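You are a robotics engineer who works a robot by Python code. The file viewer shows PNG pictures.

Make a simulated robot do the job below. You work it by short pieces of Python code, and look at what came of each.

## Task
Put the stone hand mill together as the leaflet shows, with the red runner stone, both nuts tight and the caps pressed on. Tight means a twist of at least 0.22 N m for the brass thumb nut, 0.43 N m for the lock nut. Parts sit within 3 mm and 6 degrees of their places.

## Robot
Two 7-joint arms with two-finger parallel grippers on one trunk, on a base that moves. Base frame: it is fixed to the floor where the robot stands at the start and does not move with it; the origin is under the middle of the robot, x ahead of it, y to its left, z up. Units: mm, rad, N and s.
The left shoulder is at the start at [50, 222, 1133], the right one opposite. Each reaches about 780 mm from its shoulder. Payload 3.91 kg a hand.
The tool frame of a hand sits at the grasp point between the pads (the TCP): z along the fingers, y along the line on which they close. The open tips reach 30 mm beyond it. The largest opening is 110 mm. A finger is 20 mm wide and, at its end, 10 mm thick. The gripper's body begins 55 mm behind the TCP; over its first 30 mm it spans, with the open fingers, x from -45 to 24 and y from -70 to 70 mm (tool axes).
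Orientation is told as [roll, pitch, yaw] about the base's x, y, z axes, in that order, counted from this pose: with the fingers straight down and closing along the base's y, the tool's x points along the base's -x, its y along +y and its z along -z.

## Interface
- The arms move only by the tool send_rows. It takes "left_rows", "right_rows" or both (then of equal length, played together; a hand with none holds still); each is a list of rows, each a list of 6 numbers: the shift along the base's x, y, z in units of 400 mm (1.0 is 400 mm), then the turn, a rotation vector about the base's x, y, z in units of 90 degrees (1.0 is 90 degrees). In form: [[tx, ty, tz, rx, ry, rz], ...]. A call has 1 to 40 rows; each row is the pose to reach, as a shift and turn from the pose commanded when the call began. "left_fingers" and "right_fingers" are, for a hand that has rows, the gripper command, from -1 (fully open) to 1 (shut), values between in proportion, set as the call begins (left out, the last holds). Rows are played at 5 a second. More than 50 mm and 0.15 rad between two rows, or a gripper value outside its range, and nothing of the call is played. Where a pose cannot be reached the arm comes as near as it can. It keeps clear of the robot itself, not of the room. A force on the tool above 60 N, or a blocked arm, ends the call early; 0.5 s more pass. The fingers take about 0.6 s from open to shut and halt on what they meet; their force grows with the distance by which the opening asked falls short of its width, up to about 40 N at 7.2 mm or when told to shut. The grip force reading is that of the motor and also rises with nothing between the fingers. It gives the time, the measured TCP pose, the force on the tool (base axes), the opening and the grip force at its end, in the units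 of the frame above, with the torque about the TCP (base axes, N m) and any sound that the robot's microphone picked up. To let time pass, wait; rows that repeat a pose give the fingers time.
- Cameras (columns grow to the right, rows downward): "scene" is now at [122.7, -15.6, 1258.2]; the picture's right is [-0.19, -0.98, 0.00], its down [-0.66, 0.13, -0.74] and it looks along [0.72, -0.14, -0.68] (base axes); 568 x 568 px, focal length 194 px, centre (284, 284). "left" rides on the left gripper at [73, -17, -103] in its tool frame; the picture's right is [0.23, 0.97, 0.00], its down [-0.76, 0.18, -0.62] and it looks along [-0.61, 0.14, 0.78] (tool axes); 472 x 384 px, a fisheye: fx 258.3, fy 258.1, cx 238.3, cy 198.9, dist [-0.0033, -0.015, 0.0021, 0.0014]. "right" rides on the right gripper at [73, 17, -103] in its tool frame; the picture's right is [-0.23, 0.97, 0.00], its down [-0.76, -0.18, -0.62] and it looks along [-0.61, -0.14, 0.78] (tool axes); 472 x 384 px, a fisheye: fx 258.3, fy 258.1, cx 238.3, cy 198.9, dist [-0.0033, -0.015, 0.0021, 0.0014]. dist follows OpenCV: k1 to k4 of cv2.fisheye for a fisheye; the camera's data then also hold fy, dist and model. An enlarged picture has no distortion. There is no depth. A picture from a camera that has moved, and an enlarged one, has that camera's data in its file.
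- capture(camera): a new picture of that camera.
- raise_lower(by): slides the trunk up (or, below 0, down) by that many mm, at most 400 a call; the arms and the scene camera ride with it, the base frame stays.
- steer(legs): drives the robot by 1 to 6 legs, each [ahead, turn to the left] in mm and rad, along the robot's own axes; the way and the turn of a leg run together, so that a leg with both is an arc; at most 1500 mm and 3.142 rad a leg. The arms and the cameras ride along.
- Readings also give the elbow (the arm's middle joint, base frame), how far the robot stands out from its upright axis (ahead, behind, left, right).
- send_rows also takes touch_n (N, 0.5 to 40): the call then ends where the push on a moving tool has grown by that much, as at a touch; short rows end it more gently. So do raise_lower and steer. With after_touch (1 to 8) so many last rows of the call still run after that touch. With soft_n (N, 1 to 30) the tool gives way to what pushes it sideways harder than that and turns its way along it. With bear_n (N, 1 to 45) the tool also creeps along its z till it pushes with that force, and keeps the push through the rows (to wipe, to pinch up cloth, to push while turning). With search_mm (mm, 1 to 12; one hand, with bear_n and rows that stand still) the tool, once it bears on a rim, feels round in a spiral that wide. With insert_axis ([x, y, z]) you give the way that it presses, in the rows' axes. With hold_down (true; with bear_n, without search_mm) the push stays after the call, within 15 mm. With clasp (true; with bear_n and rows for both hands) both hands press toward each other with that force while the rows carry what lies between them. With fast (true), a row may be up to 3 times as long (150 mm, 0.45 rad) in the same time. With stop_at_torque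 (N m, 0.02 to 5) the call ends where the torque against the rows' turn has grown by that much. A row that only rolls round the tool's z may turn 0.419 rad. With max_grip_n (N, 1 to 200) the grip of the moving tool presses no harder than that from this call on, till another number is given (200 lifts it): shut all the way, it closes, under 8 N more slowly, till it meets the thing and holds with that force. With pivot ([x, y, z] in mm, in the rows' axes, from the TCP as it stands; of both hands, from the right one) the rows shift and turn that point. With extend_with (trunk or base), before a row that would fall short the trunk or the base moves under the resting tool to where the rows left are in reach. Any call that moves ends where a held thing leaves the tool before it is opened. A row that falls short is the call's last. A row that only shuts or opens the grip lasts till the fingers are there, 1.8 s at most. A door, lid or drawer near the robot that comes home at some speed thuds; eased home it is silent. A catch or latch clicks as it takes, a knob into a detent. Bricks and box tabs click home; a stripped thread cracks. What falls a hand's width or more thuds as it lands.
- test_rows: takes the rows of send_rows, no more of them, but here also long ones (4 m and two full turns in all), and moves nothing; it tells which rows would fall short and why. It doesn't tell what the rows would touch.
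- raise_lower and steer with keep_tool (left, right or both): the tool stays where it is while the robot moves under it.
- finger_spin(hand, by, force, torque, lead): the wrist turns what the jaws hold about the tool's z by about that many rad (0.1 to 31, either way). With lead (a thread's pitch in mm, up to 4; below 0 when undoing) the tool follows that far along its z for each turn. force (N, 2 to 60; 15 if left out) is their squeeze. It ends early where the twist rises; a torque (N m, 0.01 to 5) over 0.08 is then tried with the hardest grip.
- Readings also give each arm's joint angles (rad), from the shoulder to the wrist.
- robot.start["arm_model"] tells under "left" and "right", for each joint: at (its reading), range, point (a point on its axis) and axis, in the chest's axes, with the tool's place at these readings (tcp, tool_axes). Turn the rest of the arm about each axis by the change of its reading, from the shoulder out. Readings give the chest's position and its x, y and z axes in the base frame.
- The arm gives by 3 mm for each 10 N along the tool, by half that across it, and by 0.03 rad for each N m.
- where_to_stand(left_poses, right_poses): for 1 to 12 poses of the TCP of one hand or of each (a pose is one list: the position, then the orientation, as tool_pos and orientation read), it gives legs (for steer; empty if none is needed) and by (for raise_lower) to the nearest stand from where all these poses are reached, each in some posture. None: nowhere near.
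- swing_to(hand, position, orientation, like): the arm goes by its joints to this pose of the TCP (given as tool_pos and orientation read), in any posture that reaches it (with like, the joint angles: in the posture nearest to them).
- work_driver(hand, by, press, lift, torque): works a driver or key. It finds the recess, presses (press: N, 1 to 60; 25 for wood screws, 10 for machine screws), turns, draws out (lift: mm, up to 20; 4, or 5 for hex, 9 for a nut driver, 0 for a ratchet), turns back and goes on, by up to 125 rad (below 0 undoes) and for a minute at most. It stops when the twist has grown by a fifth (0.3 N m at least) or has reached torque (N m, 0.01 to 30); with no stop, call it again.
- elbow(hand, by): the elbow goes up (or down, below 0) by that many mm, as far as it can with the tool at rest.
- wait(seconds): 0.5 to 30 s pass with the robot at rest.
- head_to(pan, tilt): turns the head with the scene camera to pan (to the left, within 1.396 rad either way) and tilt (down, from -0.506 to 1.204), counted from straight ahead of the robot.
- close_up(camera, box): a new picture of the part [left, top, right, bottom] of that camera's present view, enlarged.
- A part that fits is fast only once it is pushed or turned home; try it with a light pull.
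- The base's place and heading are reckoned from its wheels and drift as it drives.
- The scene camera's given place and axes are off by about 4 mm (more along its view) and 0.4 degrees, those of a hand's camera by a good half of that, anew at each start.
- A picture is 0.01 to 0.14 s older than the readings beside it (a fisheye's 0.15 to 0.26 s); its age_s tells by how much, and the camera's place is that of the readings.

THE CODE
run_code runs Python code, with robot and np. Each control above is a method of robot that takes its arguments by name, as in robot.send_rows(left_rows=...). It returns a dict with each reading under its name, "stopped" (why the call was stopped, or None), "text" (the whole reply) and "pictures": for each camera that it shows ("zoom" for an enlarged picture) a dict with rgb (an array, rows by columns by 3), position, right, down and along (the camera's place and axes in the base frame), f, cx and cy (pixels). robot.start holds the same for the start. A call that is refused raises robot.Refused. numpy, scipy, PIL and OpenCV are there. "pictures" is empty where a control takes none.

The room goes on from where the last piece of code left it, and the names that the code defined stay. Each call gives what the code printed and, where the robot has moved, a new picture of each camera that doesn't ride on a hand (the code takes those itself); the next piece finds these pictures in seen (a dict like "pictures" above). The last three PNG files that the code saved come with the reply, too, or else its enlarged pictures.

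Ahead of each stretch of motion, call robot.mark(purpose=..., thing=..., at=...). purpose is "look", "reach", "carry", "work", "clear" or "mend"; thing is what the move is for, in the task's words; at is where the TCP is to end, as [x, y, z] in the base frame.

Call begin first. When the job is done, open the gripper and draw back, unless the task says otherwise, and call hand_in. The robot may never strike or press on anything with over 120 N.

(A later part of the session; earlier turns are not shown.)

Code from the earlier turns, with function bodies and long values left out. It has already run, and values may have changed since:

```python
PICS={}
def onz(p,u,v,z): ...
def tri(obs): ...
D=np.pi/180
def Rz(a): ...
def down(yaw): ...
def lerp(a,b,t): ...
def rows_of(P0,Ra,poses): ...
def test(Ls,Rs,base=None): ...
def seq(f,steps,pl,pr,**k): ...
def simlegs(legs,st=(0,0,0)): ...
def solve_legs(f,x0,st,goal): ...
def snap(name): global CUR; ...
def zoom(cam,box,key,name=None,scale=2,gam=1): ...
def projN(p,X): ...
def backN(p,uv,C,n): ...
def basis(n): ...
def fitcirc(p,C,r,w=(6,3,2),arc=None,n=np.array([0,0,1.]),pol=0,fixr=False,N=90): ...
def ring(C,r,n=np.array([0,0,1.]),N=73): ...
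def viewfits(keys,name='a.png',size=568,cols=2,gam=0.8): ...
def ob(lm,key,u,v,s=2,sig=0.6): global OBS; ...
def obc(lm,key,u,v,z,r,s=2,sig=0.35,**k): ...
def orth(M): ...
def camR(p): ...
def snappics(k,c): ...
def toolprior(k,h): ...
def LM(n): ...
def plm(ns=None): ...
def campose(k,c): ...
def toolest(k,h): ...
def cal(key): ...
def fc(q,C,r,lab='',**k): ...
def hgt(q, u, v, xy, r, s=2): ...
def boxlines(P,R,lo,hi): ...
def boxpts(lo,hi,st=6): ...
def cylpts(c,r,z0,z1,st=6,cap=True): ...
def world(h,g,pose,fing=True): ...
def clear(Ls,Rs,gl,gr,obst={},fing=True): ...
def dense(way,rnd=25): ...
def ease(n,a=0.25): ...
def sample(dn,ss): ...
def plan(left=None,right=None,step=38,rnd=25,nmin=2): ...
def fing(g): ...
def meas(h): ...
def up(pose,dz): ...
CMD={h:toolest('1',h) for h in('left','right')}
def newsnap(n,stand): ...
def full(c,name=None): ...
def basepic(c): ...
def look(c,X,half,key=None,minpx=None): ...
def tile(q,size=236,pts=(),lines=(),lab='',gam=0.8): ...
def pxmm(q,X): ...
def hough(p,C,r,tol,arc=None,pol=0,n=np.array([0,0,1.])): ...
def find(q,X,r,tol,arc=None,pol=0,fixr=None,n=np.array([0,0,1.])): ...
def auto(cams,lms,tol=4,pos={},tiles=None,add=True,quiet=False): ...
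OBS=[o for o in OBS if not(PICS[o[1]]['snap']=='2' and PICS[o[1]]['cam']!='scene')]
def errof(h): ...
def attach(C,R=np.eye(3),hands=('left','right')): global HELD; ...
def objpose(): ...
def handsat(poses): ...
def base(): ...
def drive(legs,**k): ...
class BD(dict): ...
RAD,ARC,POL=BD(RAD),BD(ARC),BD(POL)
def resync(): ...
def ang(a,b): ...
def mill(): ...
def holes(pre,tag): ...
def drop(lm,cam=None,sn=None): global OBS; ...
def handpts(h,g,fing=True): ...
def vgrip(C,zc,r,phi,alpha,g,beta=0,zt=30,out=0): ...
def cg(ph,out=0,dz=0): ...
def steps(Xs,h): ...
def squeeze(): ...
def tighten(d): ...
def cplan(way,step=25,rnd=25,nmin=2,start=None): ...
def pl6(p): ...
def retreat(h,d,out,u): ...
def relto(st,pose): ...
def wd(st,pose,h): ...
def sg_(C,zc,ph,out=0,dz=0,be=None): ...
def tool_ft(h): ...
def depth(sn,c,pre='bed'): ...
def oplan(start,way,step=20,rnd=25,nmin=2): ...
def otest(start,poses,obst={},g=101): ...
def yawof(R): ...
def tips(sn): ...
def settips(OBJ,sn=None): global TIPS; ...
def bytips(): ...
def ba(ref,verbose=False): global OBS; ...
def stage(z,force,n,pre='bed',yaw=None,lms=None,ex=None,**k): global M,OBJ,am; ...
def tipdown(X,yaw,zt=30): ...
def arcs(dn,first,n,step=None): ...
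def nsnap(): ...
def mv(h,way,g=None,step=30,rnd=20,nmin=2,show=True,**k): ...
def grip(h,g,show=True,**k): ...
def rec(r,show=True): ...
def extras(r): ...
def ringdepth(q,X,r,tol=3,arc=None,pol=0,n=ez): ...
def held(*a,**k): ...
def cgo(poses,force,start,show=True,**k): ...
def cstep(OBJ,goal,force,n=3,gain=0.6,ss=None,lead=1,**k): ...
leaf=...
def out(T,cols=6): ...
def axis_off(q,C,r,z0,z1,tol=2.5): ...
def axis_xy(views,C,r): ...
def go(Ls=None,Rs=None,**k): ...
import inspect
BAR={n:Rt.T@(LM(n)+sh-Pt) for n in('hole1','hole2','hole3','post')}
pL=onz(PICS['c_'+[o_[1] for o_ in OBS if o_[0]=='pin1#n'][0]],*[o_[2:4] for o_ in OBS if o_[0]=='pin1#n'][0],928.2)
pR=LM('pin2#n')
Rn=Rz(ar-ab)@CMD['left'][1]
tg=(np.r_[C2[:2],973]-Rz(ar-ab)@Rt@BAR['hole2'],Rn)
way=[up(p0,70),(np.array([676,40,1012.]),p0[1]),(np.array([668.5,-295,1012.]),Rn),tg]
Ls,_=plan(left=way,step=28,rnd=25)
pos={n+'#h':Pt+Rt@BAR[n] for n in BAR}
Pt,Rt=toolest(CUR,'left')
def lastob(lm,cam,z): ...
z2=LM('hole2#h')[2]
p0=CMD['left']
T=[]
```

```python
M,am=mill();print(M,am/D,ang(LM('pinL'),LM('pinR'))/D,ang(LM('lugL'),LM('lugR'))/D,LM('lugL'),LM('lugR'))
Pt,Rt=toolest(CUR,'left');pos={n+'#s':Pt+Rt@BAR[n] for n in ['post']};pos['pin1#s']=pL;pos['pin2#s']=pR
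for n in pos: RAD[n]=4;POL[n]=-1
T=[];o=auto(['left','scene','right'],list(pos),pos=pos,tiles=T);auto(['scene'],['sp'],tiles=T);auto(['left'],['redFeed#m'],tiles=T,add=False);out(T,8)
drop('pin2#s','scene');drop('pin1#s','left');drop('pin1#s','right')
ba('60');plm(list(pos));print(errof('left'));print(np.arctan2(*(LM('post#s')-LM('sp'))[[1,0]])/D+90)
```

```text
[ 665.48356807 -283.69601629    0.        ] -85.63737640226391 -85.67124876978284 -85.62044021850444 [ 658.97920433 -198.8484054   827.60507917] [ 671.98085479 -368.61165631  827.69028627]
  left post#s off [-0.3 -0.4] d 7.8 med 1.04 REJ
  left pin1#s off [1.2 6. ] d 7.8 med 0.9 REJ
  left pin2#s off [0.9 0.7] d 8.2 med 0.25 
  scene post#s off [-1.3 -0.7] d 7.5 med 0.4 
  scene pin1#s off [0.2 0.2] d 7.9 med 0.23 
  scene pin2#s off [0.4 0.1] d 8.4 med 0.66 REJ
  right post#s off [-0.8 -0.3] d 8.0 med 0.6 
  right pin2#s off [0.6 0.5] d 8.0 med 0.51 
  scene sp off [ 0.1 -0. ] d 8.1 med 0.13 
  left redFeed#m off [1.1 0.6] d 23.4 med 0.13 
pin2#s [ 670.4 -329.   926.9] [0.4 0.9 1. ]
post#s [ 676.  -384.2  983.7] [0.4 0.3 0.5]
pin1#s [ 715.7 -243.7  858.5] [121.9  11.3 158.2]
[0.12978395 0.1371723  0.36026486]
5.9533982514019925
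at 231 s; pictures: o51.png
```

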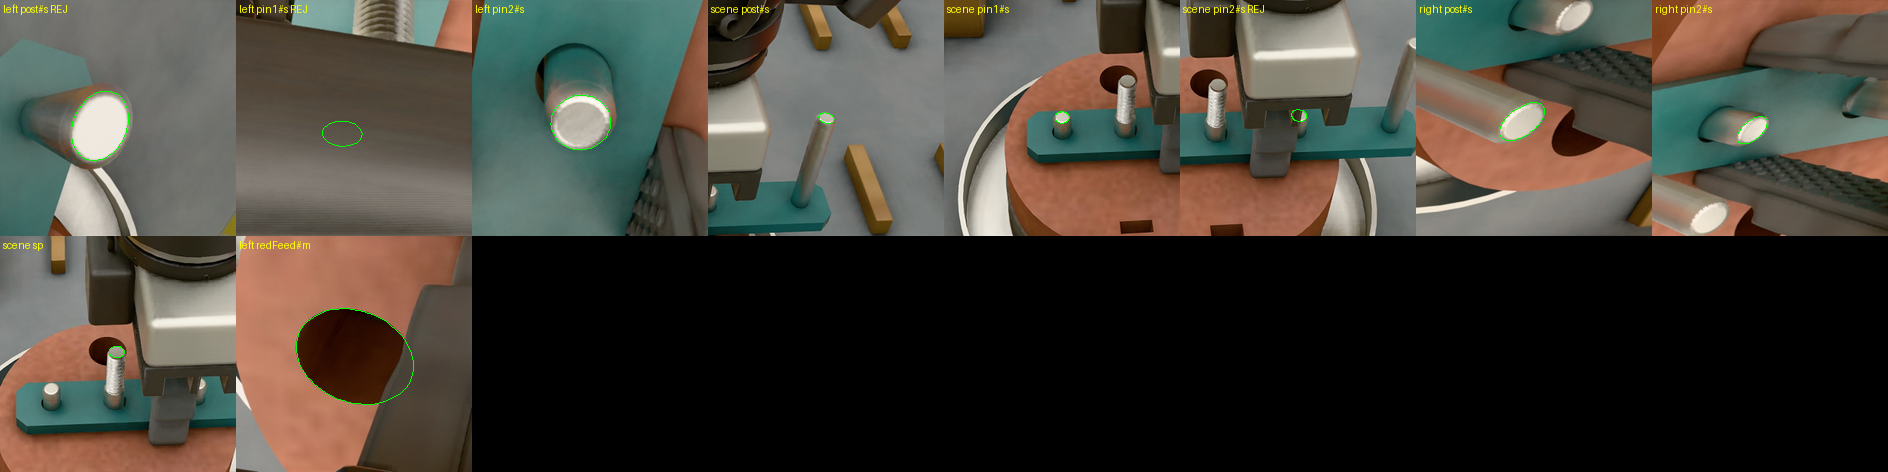

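```python
robot.mark(purpose='work',thing='crank bar',at=[668.5,-312,936])
p0=CMD['left'];c=np.r_[LM('sp')[:2],0]
Ls=[]
for a in(-0.9,-1.8,-2.5):
    Q=Rz(a*D);Ls.append((Q@(p0[0]-c)+c+[0,0,0.4],Q@p0[1]))
r=go(Ls,None)
nsnap()
T=[];pos={'post#t':Rz(-2*D)@(LM('post#s')-c)+c,'pin1#t':Rz(-2*D)@(pL-c)+c};RAD.update({n:4 for n in pos});POL.update({n:-1 for n in pos})
o=auto(['scene'],list(pos),pos=pos,tiles=T);o=auto(['right'],['post#t'],pos=pos,tiles=T);auto(['left'],['redFeed#m'],tiles=T,add=False)
q=look('scene',[610,-290,905],15,minpx=12)
def slotrect(a,L=15,W=7,R=55.4,z=905): 
    return np.array([Rz(a)@np.array([-R+sx*W/2,sy*L/2,0])+c+[0,0,z] for sx,sy in((1,1),(1,-1),(-1,-1),(-1,1),(1,1))])
T.append(tile(q,470,lines=[slotrect(4.36*D)]));out(T,4)
```

```text
t 231.3 stopped: None
  left [668.6, -311.4, 935.5] [0.008, 0.004, 1.631] F [-1.4, 0.0, -2.7] T [0.04, 0.02, 0.1] open 29.5 40.4
  err left [ 0.3  0.9 -0.2]
  scene post#t off [ 0.2 -0.1] d 7.6 med 0.48 
  scene pin1#t off [1.6 1. ] d 7.8 med 0.34 
  right post#t off [0.7 1. ] d 8.0 med 0.66 REJ
  left redFeed#m off [ 0.2 -0.4] d 23.5 med 0.13
at 231 s; pictures: scene, o52.png
```

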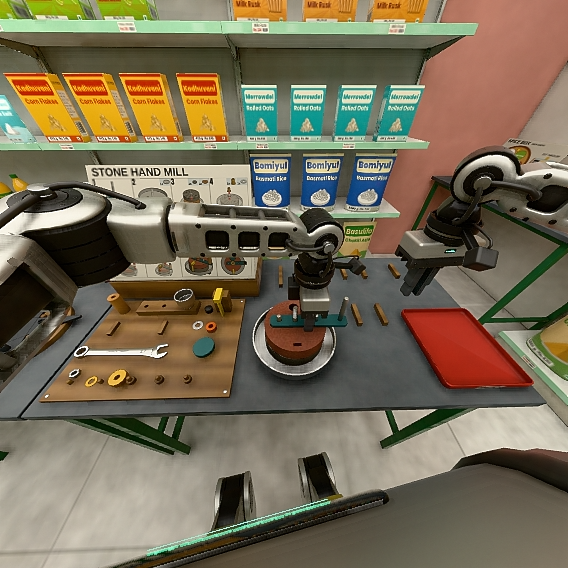

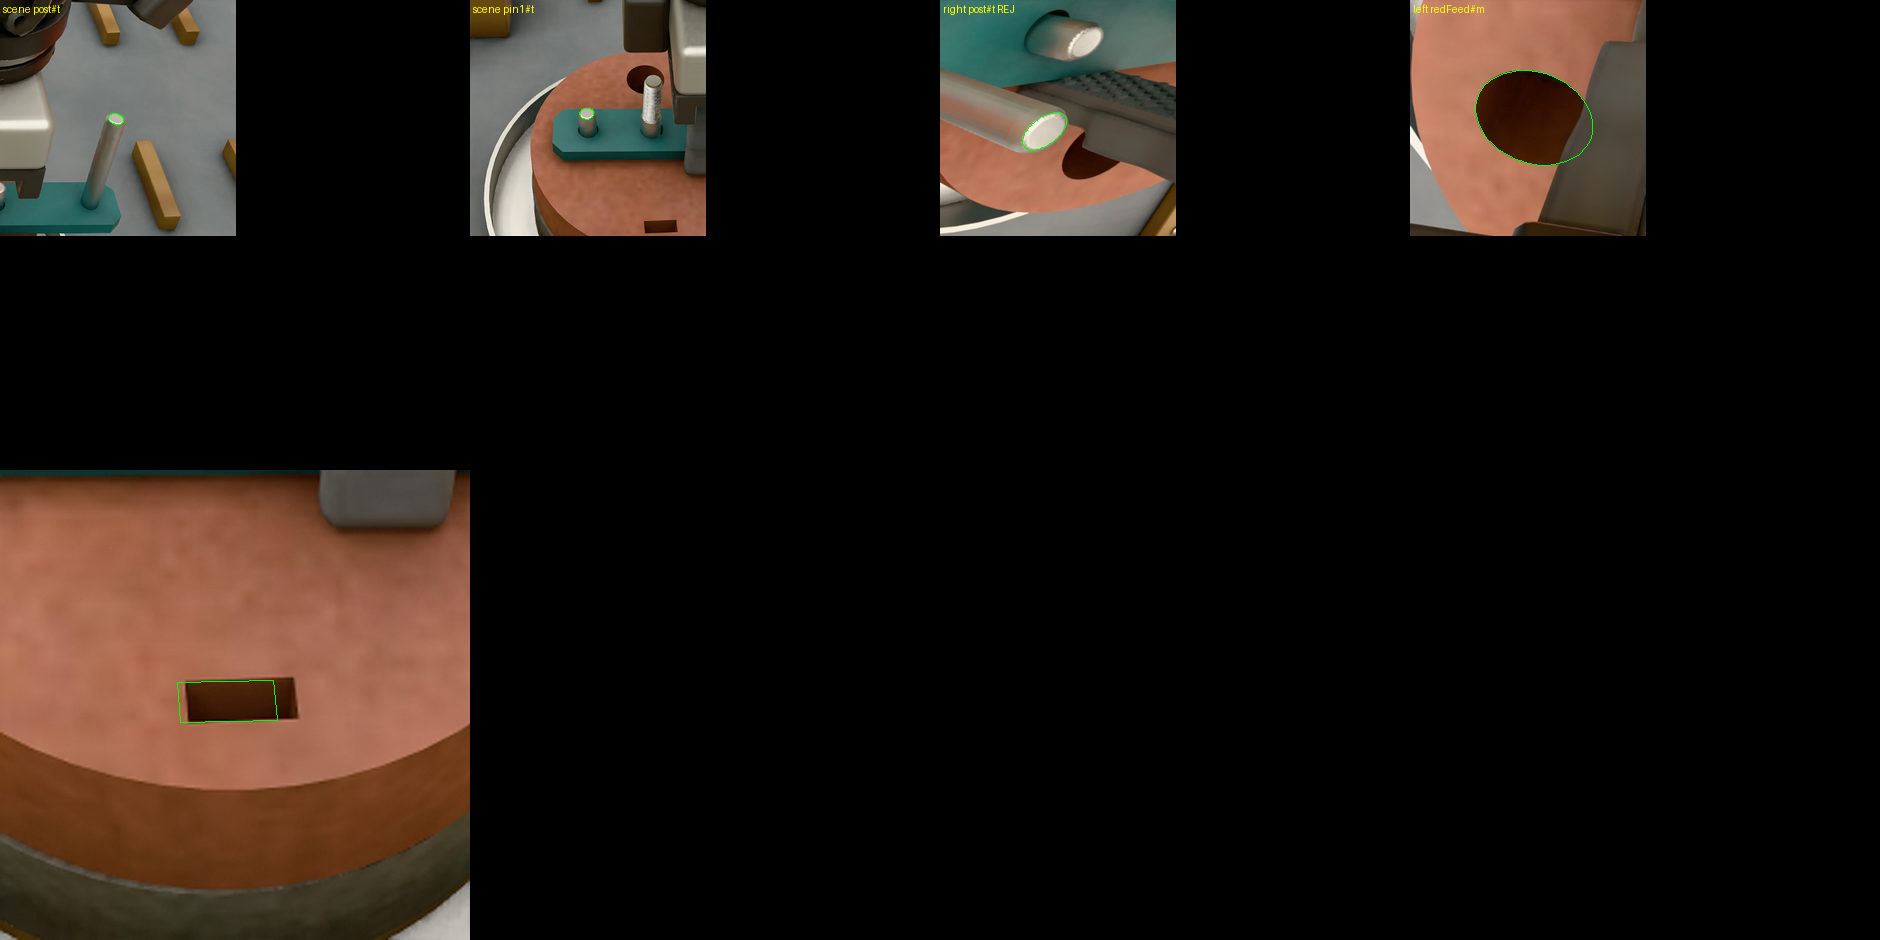

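```python
robot.mark(purpose='clear',thing='crank bar',at=[668,-312,1000])
r=grip('left',42)
Y45=45*D;O=LM('orange');p0=CMD['left']
obst={'sp':cylpts(LM('sp'),6,905,958,3),'post':cylpts([672.5,-384.4,0],5,913,984,3),'leaf':leaf,'hop':cylpts([755,21,0],23,830,892),'sweep':boxpts([735,-110,827],[790,-70,895])}
way=[up(p0,72),(np.array([675,-180,1005.]),down(70*D)),tipdown([O[0],O[1],875],Y45)]
Ls,_=plan(left=way,step=28,rnd=30);print(len(Ls),test(Ls,None,CMD));c_=clear(Ls,None,42,12,obst);print(c_)
if min(v[0] for v in c_.values())>9:
    robot.mark(purpose='reach',thing='orange spacer',at=[O[0],O[1],862])
    r=go(Ls,None);nsnap()
    T=[];auto(['scene','left'],['orange','wash2'],tiles=T);auto(['scene'],['sp'],tiles=T)
    q=look('scene',[667,-310,930],70);T.append(tile(q,470));out(T,6);full('left','l.png')
```

```text
t 232.0 stopped: None
  left [667.9, -310.7, 935.1] [0.0, 0.005, 1.622] F [0.4, 0.5, 0.3] T [-0.03, 0.0, 0.03] open 42.7 0.0
  err left [-0.4  1.6 -0.6]
20 every row is in reach
{'hands': (51.6, 1), 'L-sp': (21.1, 2), 'L-post': (44.9, 0), 'L-leaf': (89.0, 19), 'L-hop': (74.7, 19), 'L-sweep': (12.6, 19)}
t 236.3 stopped: None
  left [689.3, -64.0, 905.4] [0.001, 0.009, 0.793] F [0.0, 0.0, 0.3] T [-0.03, -0.02, 0.02] open 42.7 0.0
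  err left [-0.   1.4  0.4]
  scene orange off [ 0.2 -0.1] d 26.0 med 0.08 
  scene wash2 off [ 0.2 -0.2] d 27.9 med 0.13 
  left orange off [0.6 2.1] d 25.9 med 0.21 
  left wash2 off [0.8 1.9] d 27.8 med 0.17 
  scene sp off [ 0.1 -0.1] d 8.1 med 0.15
at 236 s; pictures: scene, o53.png, l.png
```

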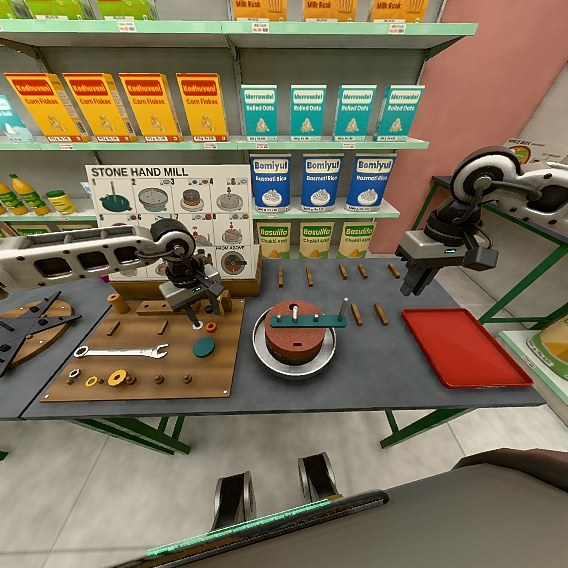

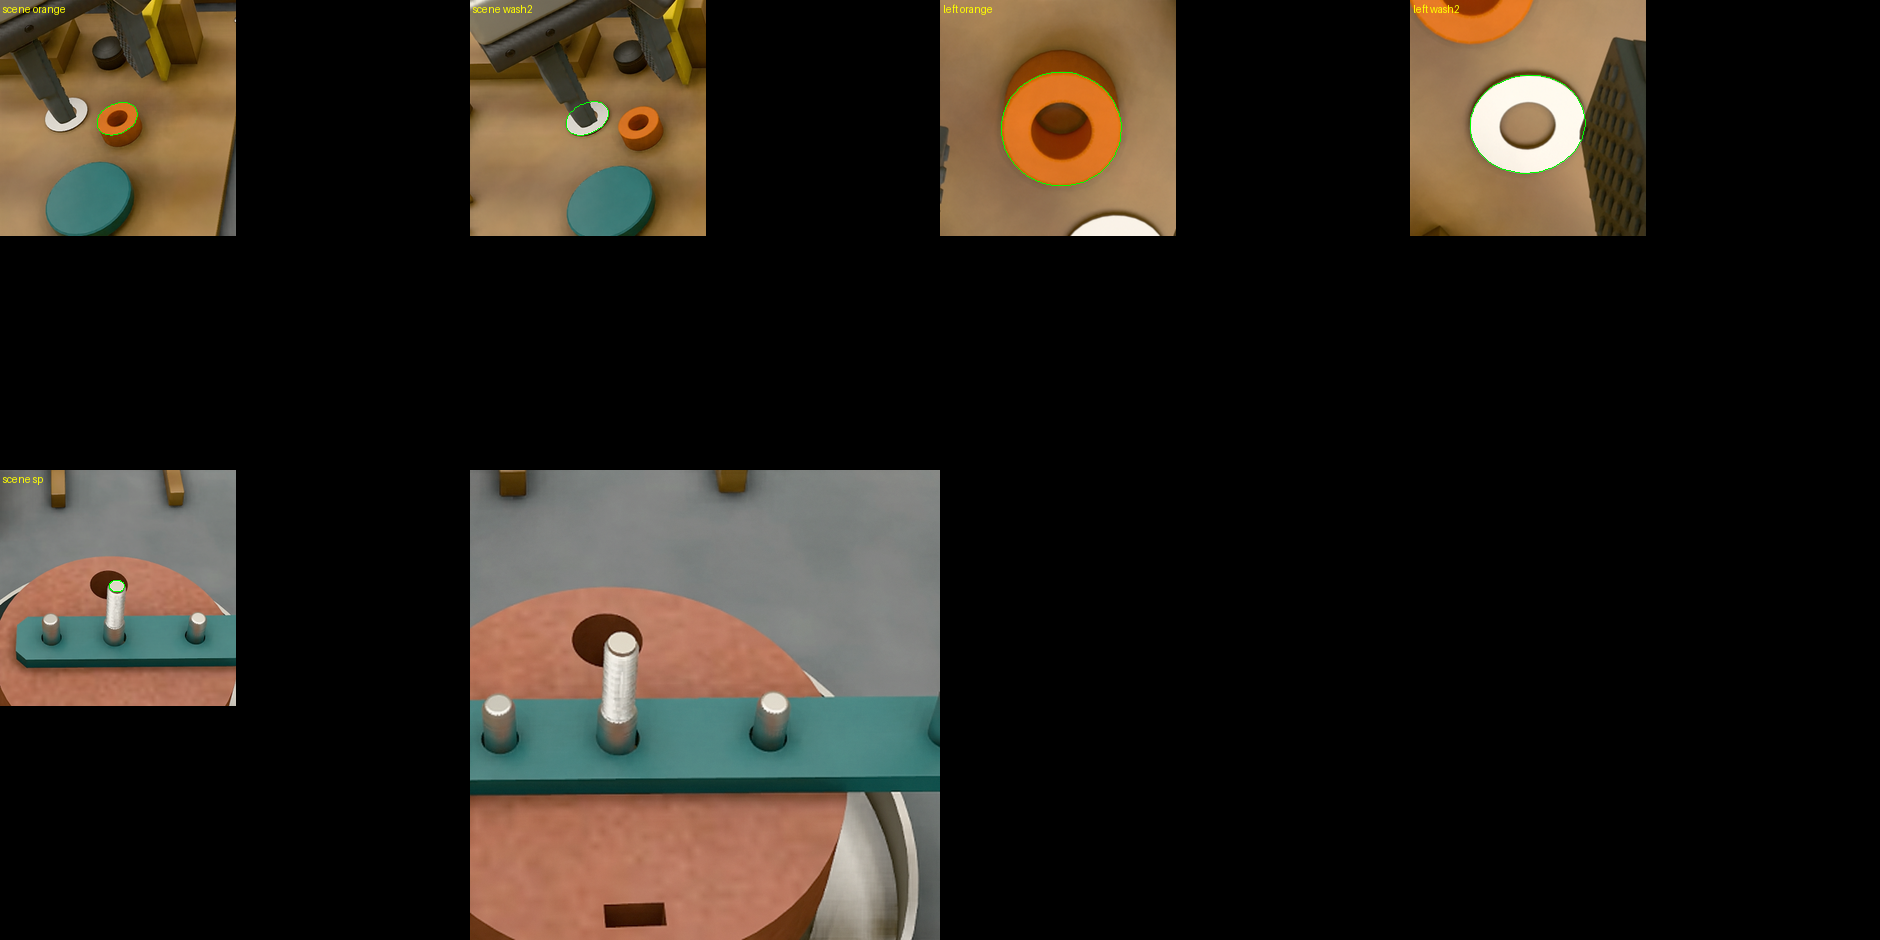

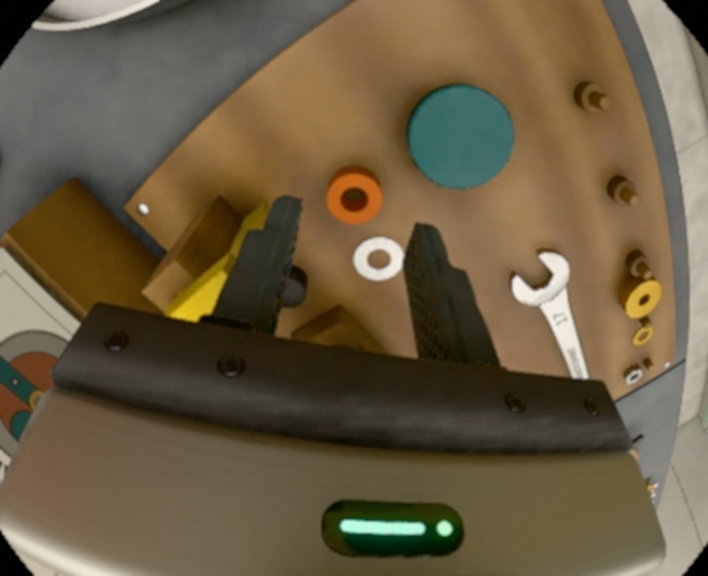

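```python
T=[];auto(['scene','left'],['lid'],pos={'lid':np.array([632,-72,838.])},tol=8,tiles=T)
ba('60');plm(['orange','wash2','lid']);print(errof('left'))
qa=look('left',[750,-85,860],50,key='swL1');qb=look('scene',[750,-85,860],50,key='swS1')
T2=[tile(qa,700),tile(qb,700)];out(T);out(T2)
```

```text
scene lid off [1.9 7. ] d 48.6 med 0.27 
  left lid off [-0.4  9. ] d 49.1 med 0.21 REJ
orange [689.4 -65.2 841.1] [0.2 0.2 0.4]
wash2 [699.6 -22.8 828.5] [0.2 0.2 0.4]
lid [622.9 -74.3 858. ] [ 87.9  78.2 161.7]
[-0.53572568 -0.54305357 -0.84003119]
at 236 s; pictures: o54.png, o55.png
```

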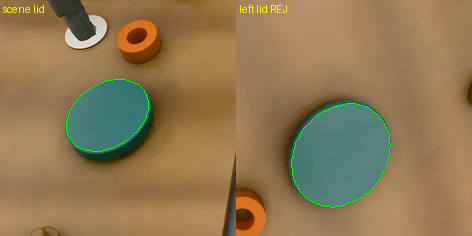

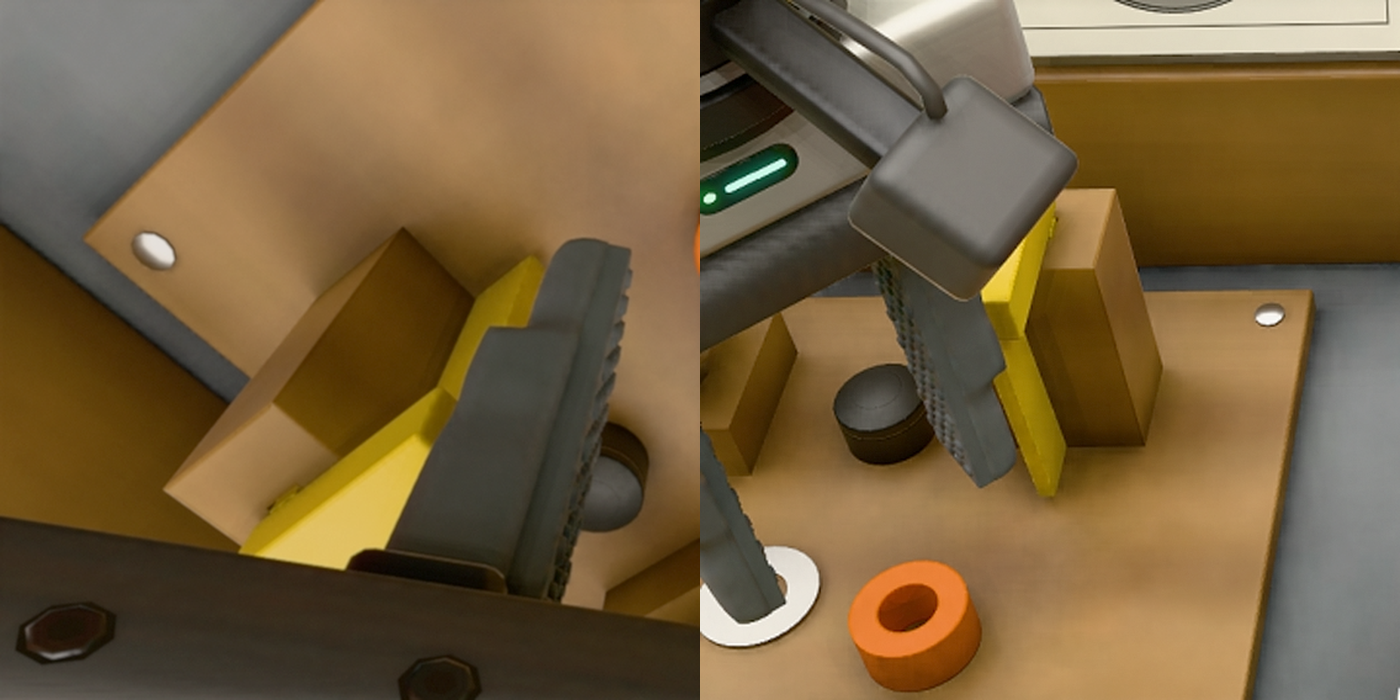

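```python
print(qa['rgb'].shape,qb['rgb'].shape)
def t2(qa,a,qb,b,sa=700,sb=700):
    ka=qa['rgb'].shape[1]/sa;kb=qb['rgb'].shape[1]/sb
    return tri([(qa,a[0]*ka,a[1]*ka),(qb,b[0]*kb,b[1]*kb)])
qa=cal('swL1');qb=cal('swS1')
for n,a,b in [('head bottom nr',(445,388),(322,338)),('blade bot',(530,255),(350,497)),('block top nr',(275,403),(397,268)),('block top fr',(165,490),(415,189)),('head top nr',(432,445),(308,305)),('head top fr',(240,552),(355,203)),('block bot nr',(403,228),(445,445))]:
    print(n,t2(qa,a,qb,b))
RAD['lid']=24.4;T=[];auto(['scene','left'],['lid'],pos={'lid':np.array([633,-65,840.])},tol=5,tiles=T);ba('60');plm(['lid']);out(T)
```

```text
(472, 472, 3) (568, 568, 3)
head bottom nr (array([725.7, -91.3, 892.5]), [0.71, 0.71])
blade bot (array([729.9, -84.4, 830.9]), [0.54, 0.54])
block top nr (array([ 751.7, -100.5,  887.8]), [0.72, 0.72])
block top fr (array([776.7, -98.7, 889.1]), [0.4, 0.4])
head top nr (array([730.8, -87.3, 897.2]), [1.11, 1.11])
head top fr (array([767.2, -87.8, 895.9]), [1.59, 1.59])
block bot nr (array([ 749. , -101.3,  827.5]), [0.32, 0.32])
  scene lid off [-0.3 -0.7] d 48.3 med 0.2 
  left lid off [-1.7 -0.3] d 48.8 med 0.4 
lid [631.6 -66.4 842. ] [0.3 0.3 0.5]
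at 236 s; pictures: o56.png
```

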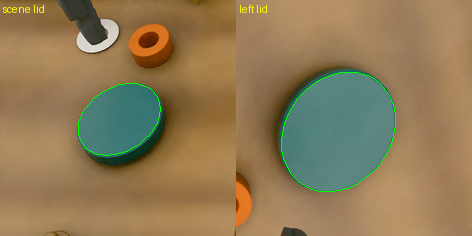

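```python
obst['sweep']=np.vstack([boxpts([724,-93,827],[770,-66,902],3),boxpts([749,-102,827],[778,-78,889],3)])
obst['lid']=cylpts(LM('lid'),25,827,842,3)
O=LM('orange');e=errof('left')
Ls,_=plan(left=[tipdown(np.r_[O[:2],862]-e,20*D),tipdown(np.r_[O[:2],831.5]-e,20*D)],step=11,rnd=10)
c_=clear(Ls,None,38,12,obst);print(len(Ls),c_)
print(clear([CMD['left']],None,42,12,obst))
```

```text
19 {'hands': (312.5, 0), 'L-sp': (135.8, 0), 'L-post': (226.0, 0), 'L-leaf': (72.0, 18), 'L-hop': (33.8, 18), 'L-sweep': (3.2, 0), 'L-lid': (20.4, 16)}
{'hands': (312.1, 0), 'L-sp': (135.5, 0), 'L-post': (225.7, 0), 'L-leaf': (89.0, 0), 'L-hop': (74.7, 0), 'L-sweep': (1.8, 0), 'L-lid': (33.9, 0)}
at 236 s; pictures: none, as the robot has not moved
```

```python
Ls,_=plan(left=[tipdown(np.r_[O[:2],866]-e,18*D),tipdown(np.r_[O[:2],831.5]-e,18*D)],step=20,rnd=10)
print(len(Ls),[clear([L],None,38,12,{'s':obst['sweep']})['L-s'][0] for L in Ls],[round(L[0][2]) for L in Ls])
r=go(Ls,None,gl=37,touch_n=10)
if not r['stopped']:
    r=grip('left',0,max_grip_n=20)
nsnap()
T=[];o=auto(['left','scene'],['orange'],tiles=T,add=False);auto(['left'],['wash2','lid'],tiles=T);q=look('scene',[735,-75,860],50);T.append(tile(q,470));out(T,5)
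```

```text
11 [3.3, 4.2, 5.4, 6.8, 8.2, 9.9, 11.5, 13.4, 13.9, 13.9, 13.9] [905, 904, 903, 902, 900, 899, 898, 897, 883, 868, 862]
t 239.7 stopped: None
  left [689.2, -63.5, 863.0] [0.0, 0.009, 0.314] F [0.3, -0.8, -0.5] T [-0.01, 0.0, -0.01] open 36.5 0.1
  err left [-0.7  1.   0.7]
t 240.4 stopped: None
  left [689.2, -63.5, 862.9] [0.0, 0.009, 0.314] F [0.1, 0.1, -0.8] T [-0.02, 0.01, 0.04] open 24.9 14.0
  err left [-0.7  1.   0.6]
  left orange off [0.6 1. ] d 26.3 med 0.37 
  scene orange off [-0.2  0.9] d 26.2 med 0.2 
  left wash2 off [0.8 0.3] d 27.6 med 0.8 REJ
  left lid off [ 0.4 -0.1] d 48.9 med 0.36
at 240 s; pictures: scene, o57.png
```

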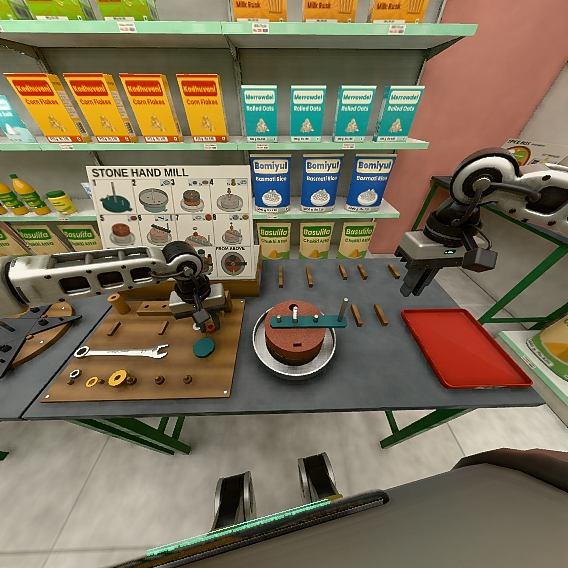

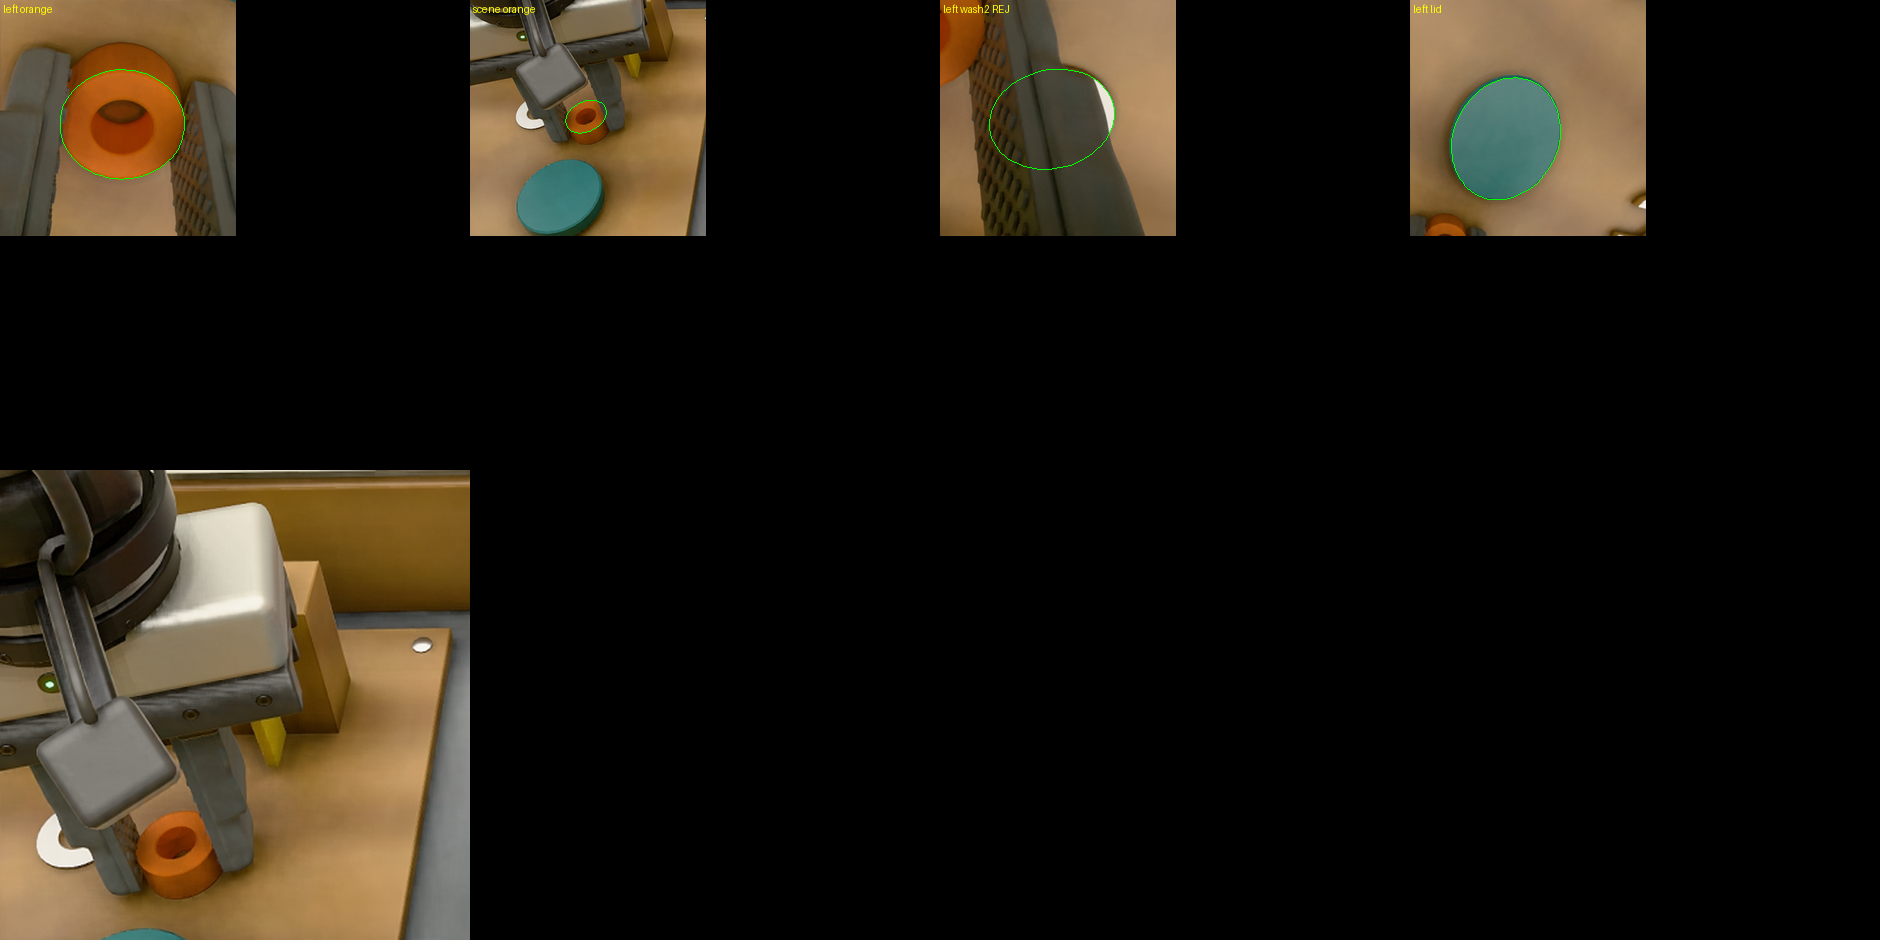

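```python
Pt,Rt=toolest(CUR,'left');oin=Rt.T@(o['left','orange'][1]['C']-Pt);print(oin)
sp=LM('sp');p0=CMD['left']
robot.mark(purpose='carry',thing='orange spacer',at=[sp[0],sp[1],948])
tg=(np.r_[sp[:2],977.5]-down(Y45)@oin,down(Y45))
way=[up(p0,[-3,0,85]),(np.array([675,-170,1008.]),down(35*D)),(np.r_[sp[0],sp[1]+12,1008.],down(Y45)),tg]
Ls,_=plan(left=way,step=28,rnd=22);print(len(Ls),test(Ls,None,CMD),clear(Ls,None,26,12,obst),tg[0])
r=go(Ls,None);nsnap()
Pt,Rt=toolest(CUR,'left');X=Pt+Rt@oin;RAD['orange#h']=13
T=[];o=auto(['left','scene','right'],['orange#h'],pos={'orange#h':X},tiles=T);auto(['scene'],['sp'],tiles=T)
out(T)
T=[];V={}
for c in('scene','left','right'):
    q=look(c,np.r_[sp[:2],962],25)
    if q: T.append(tile(q,600));V[c]=q
out(T,3)
```

```text
[-0.4256151  -0.02649689 21.22698902]
17 every row is in reach {'hands': (100.8, 16), 'L-sp': (12.9, 16), 'L-post': (68.5, 16), 'L-leaf': (75.7, 0), 'L-hop': (37.1, 0), 'L-sweep': (15.8, 0), 'L-lid': (20.9, 0)} [ 665.28301466 -283.90877351  998.72698902]
t 244.1 stopped: None
  left [665.5, -283.4, 999.4] [-0.001, 0.007, 0.788] F [-0.2, -0.6, 0.1] T [-0.04, 0.01, 0.01] open 24.6 20.1
  err left [0.2 0.5 0.7]
  left orange#h off [-0.2 -0.6] d 26.3 med 0.43 
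  scene orange#h off [-1.5 -0.3] d 26.6 med 0.2 
  scene sp off [-1.5 -3.9] d 8.3 med 0.66 REJ
at 244 s; pictures: scene, o58.png, o59.png
```

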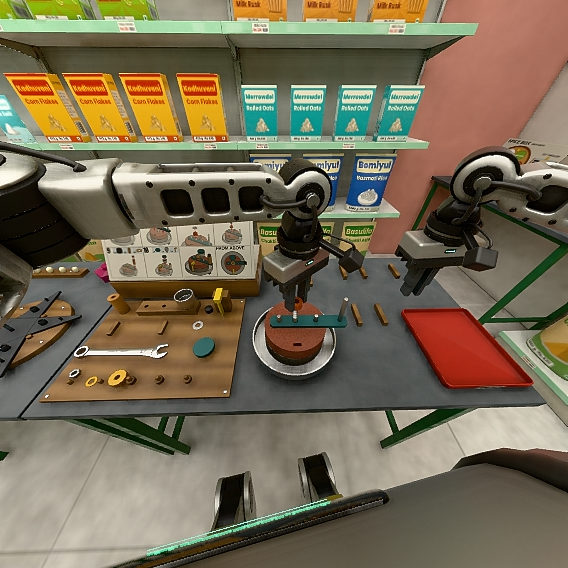

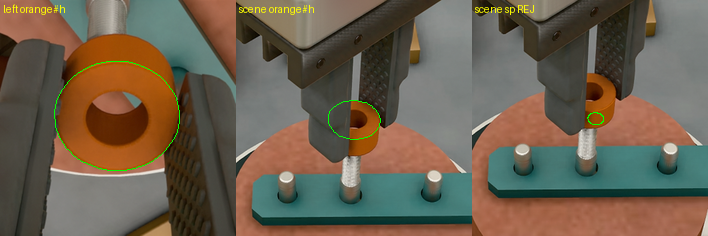

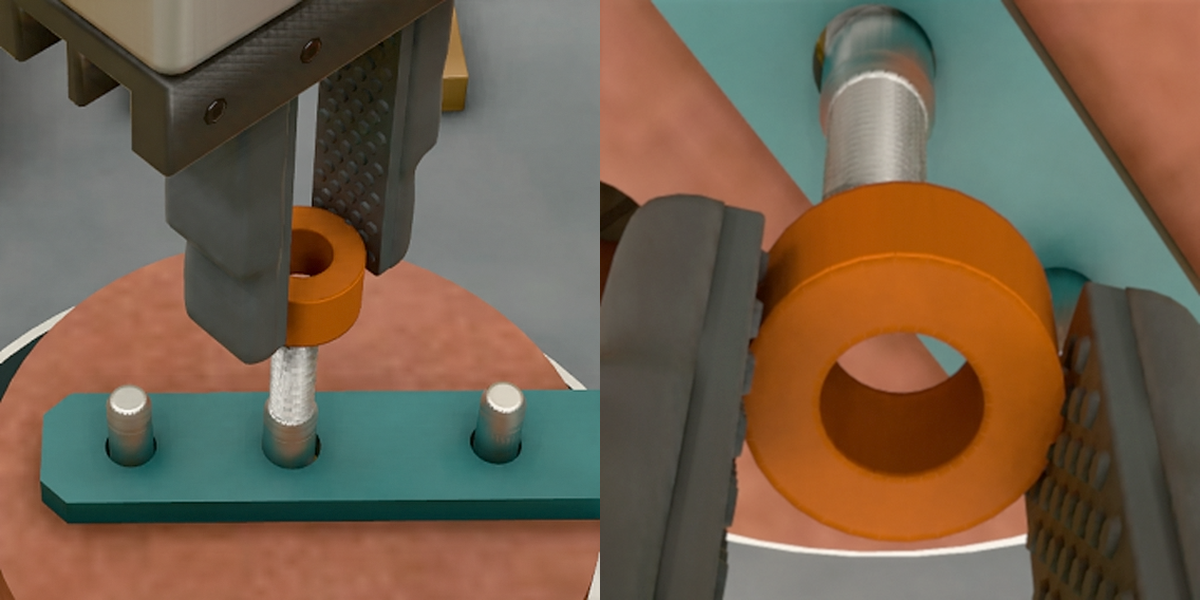

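```python
def relax(V,Cs,C,r,zr):
    A=[];b=[]
    for c in Cs:
        s,o_=axis_off(V[c],C,r,*zr[c]);d=s@(Cs[c]-C)-o_;A.append(s[:2]);b.append(d);print(c,'axis',round(o_,2),'part',round(s@(Cs[c]-C),2),s.round(2))
    return np.linalg.lstsq(np.array(A),np.array(b),rcond=None)[0]
d=relax(V,{c:o[c,'orange#h'][1]['C'] for c in('scene','left')},sp,4.9,{'scene':(930,942),'left':(930,943)});print(d)
```

```text
scene axis -0.2 part -0.01 [ 0.04  1.   -0.  ]
left axis -2.7 part -0.05 [-0.85  0.53  0.  ]
[-2.93852066  0.30866826]
at 244 s; pictures: none, as the robot has not moved
```

```python
print(X-sp,o['left','orange#h'][1]['C']-sp,o['scene','orange#h'][1]['C']-sp)
s,o_=axis_off(V['left'],sp,4.9,930,943,tol=5);print(o_,axis_off(V['left'],sp,6,916,923,tol=5)[1])
Cc=o['left','orange#h'][1]['C']
L=[ring(np.r_[sp[:2],z]+o_*s,r_) for z,r_ in((913,6),(926,6),(940,5))]+[ring(Cc,13),ring(Cc-[0,0,14],13)]
im=tile(V['left'],800,lines=L);out([im,full('left').resize((983,800))],2)
```

```text
[ 0.12649788  0.38928611 20.65853811] [-0.08016343 -0.21665749 20.65853811] [-1.33115265  0.04317592 20.65853811]
-3.049999999999965 -2.599999999999959
at 244 s; pictures: o60.png
```

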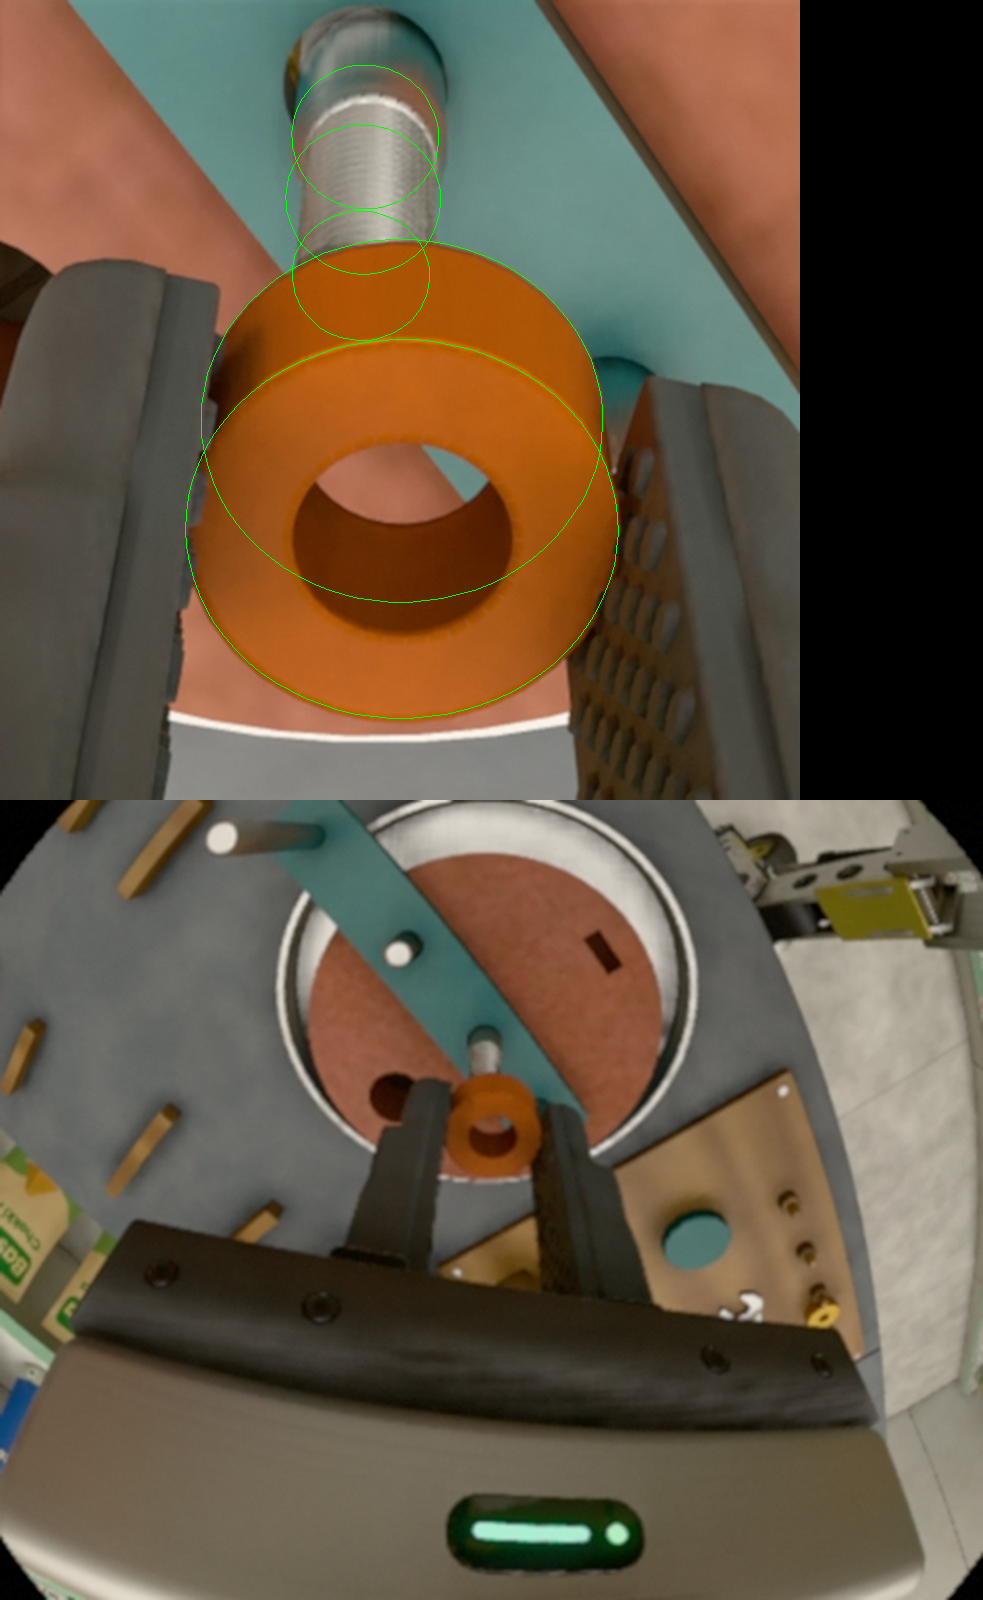

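```python
print(robot.capture(camera='left')['pictures']['left'].get('age_s'),robot.capture(camera='scene')['pictures']['scene'].get('age_s'))
r=rec(robot.wait(seconds=0.5));nsnap()
Pt,Rt=toolest(CUR,'left');X=Pt+Rt@oin;RAD['orange#i']=13
T=[];o=auto(['left','scene'],['orange#i'],pos={'orange#i':X},tiles=T,add=False)
V={c:look(c,np.r_[sp[:2],962],25) for c in('scene','left')}
d=relax(V,{c:o[c,'orange#i'][1]['C'] for c in('scene','left')},sp,4.9,{'scene':(930,942),'left':(930,943)});print(d,X-sp)
L=[ring(np.r_[sp[:2],z],r_) for z,r_ in((913,6),(926,6),(940,5))]
out([tile(V[c],700,lines=L) for c in V],2)
```

```text
0.233 0.022
t 244.6 stopped: None
  left [665.5, -283.0, 999.5] [-0.001, 0.007, 0.788] F [-0.6, 0.1, 0.8] T [0.01, 0.02, 0.0] open 24.6 19.8
  left orange#i off [-0.2 -0.6] d 26.3 med 0.44 
  scene orange#i off [-1.5 -0.4] d 26.7 med 0.19 
scene axis -0.2 part 0.35 [ 0.04  1.   -0.  ]
left axis -1.6 part 0.19 [-0.84  0.54  0.  ]
[-1.72479275  0.62174732] [ 0.12649788  0.78928611 20.75853811]
at 245 s; pictures: scene, o61.png
```

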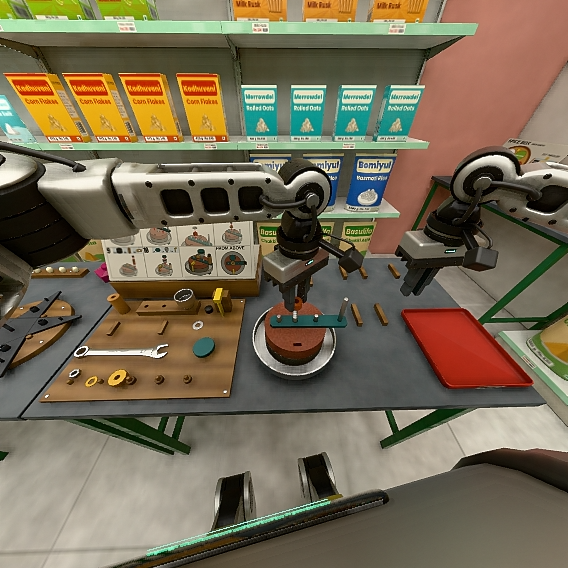

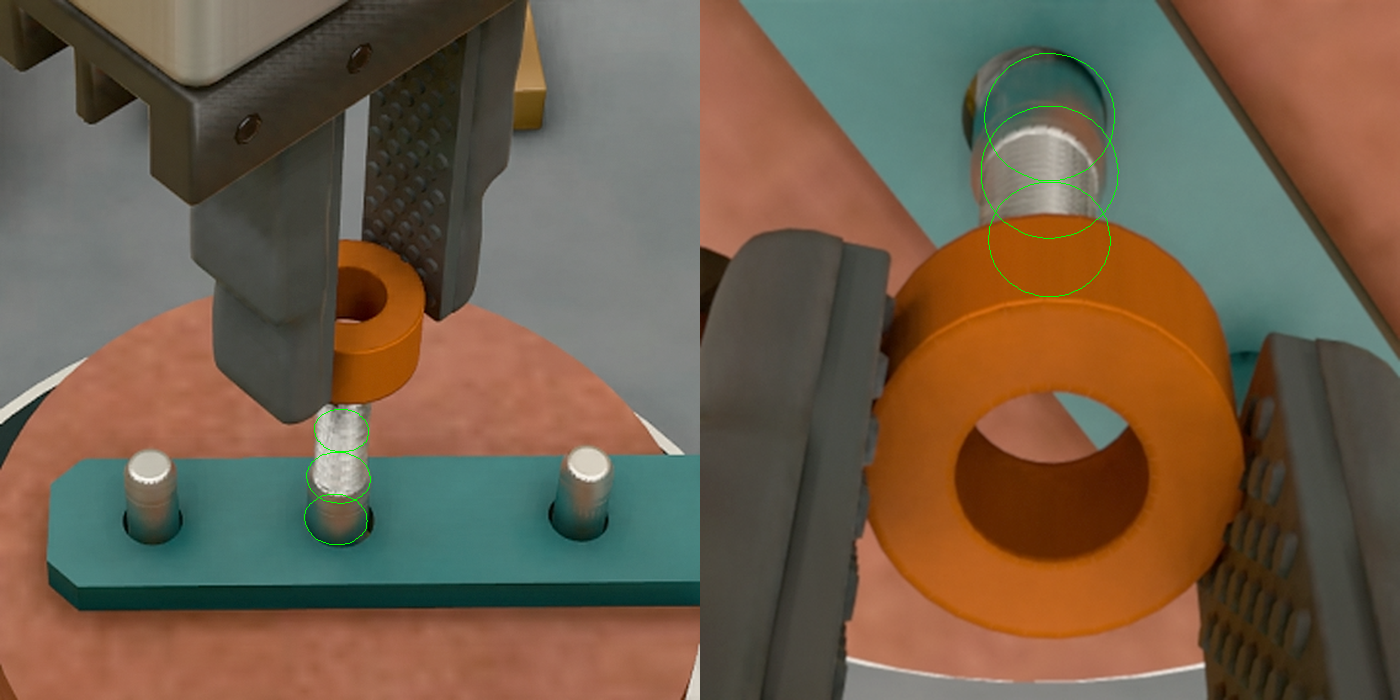

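```python
def settle(t=0.5):
    r=rec(robot.wait(seconds=t),show=False);nsnap();return r
p0=CMD['left']
r=mv('left',[up(p0,[1.0,-0.6,-4]),up(p0,[1.0,-0.7,-56])],step=5.5,rnd=3,touch_n=6)
print(CMD['left'][0],p0[0]);nsnap()
out([tile(look(c,np.r_[sp[:2],925],25),600) for c in('scene','left')],2)
```

```text
t 247.9 stopped: stopped in row 13 (left hand): the force on the tool changed by as much as was asked; the commanded pose now lies on the row's line, as far along as the tool got
  left [664.7, -284.0, 946.6] [-0.001, 0.005, 0.788] F [0.6, 0.1, 1.5] T [0.04, -0.02, -0.01] open 24.6 19.4
  >> stopped in row 13 (left hand): the force on the tool changed by as much as was asked; the commanded pose now lies on the row's line, as far along as the tool got
  err left [-1.6  0.6  3.9]
[ 666.28301466 -284.60118588  946.6725548 ] [ 665.28301466 -283.90877351  998.72698902]
at 248 s; pictures: scene, o62.png
```

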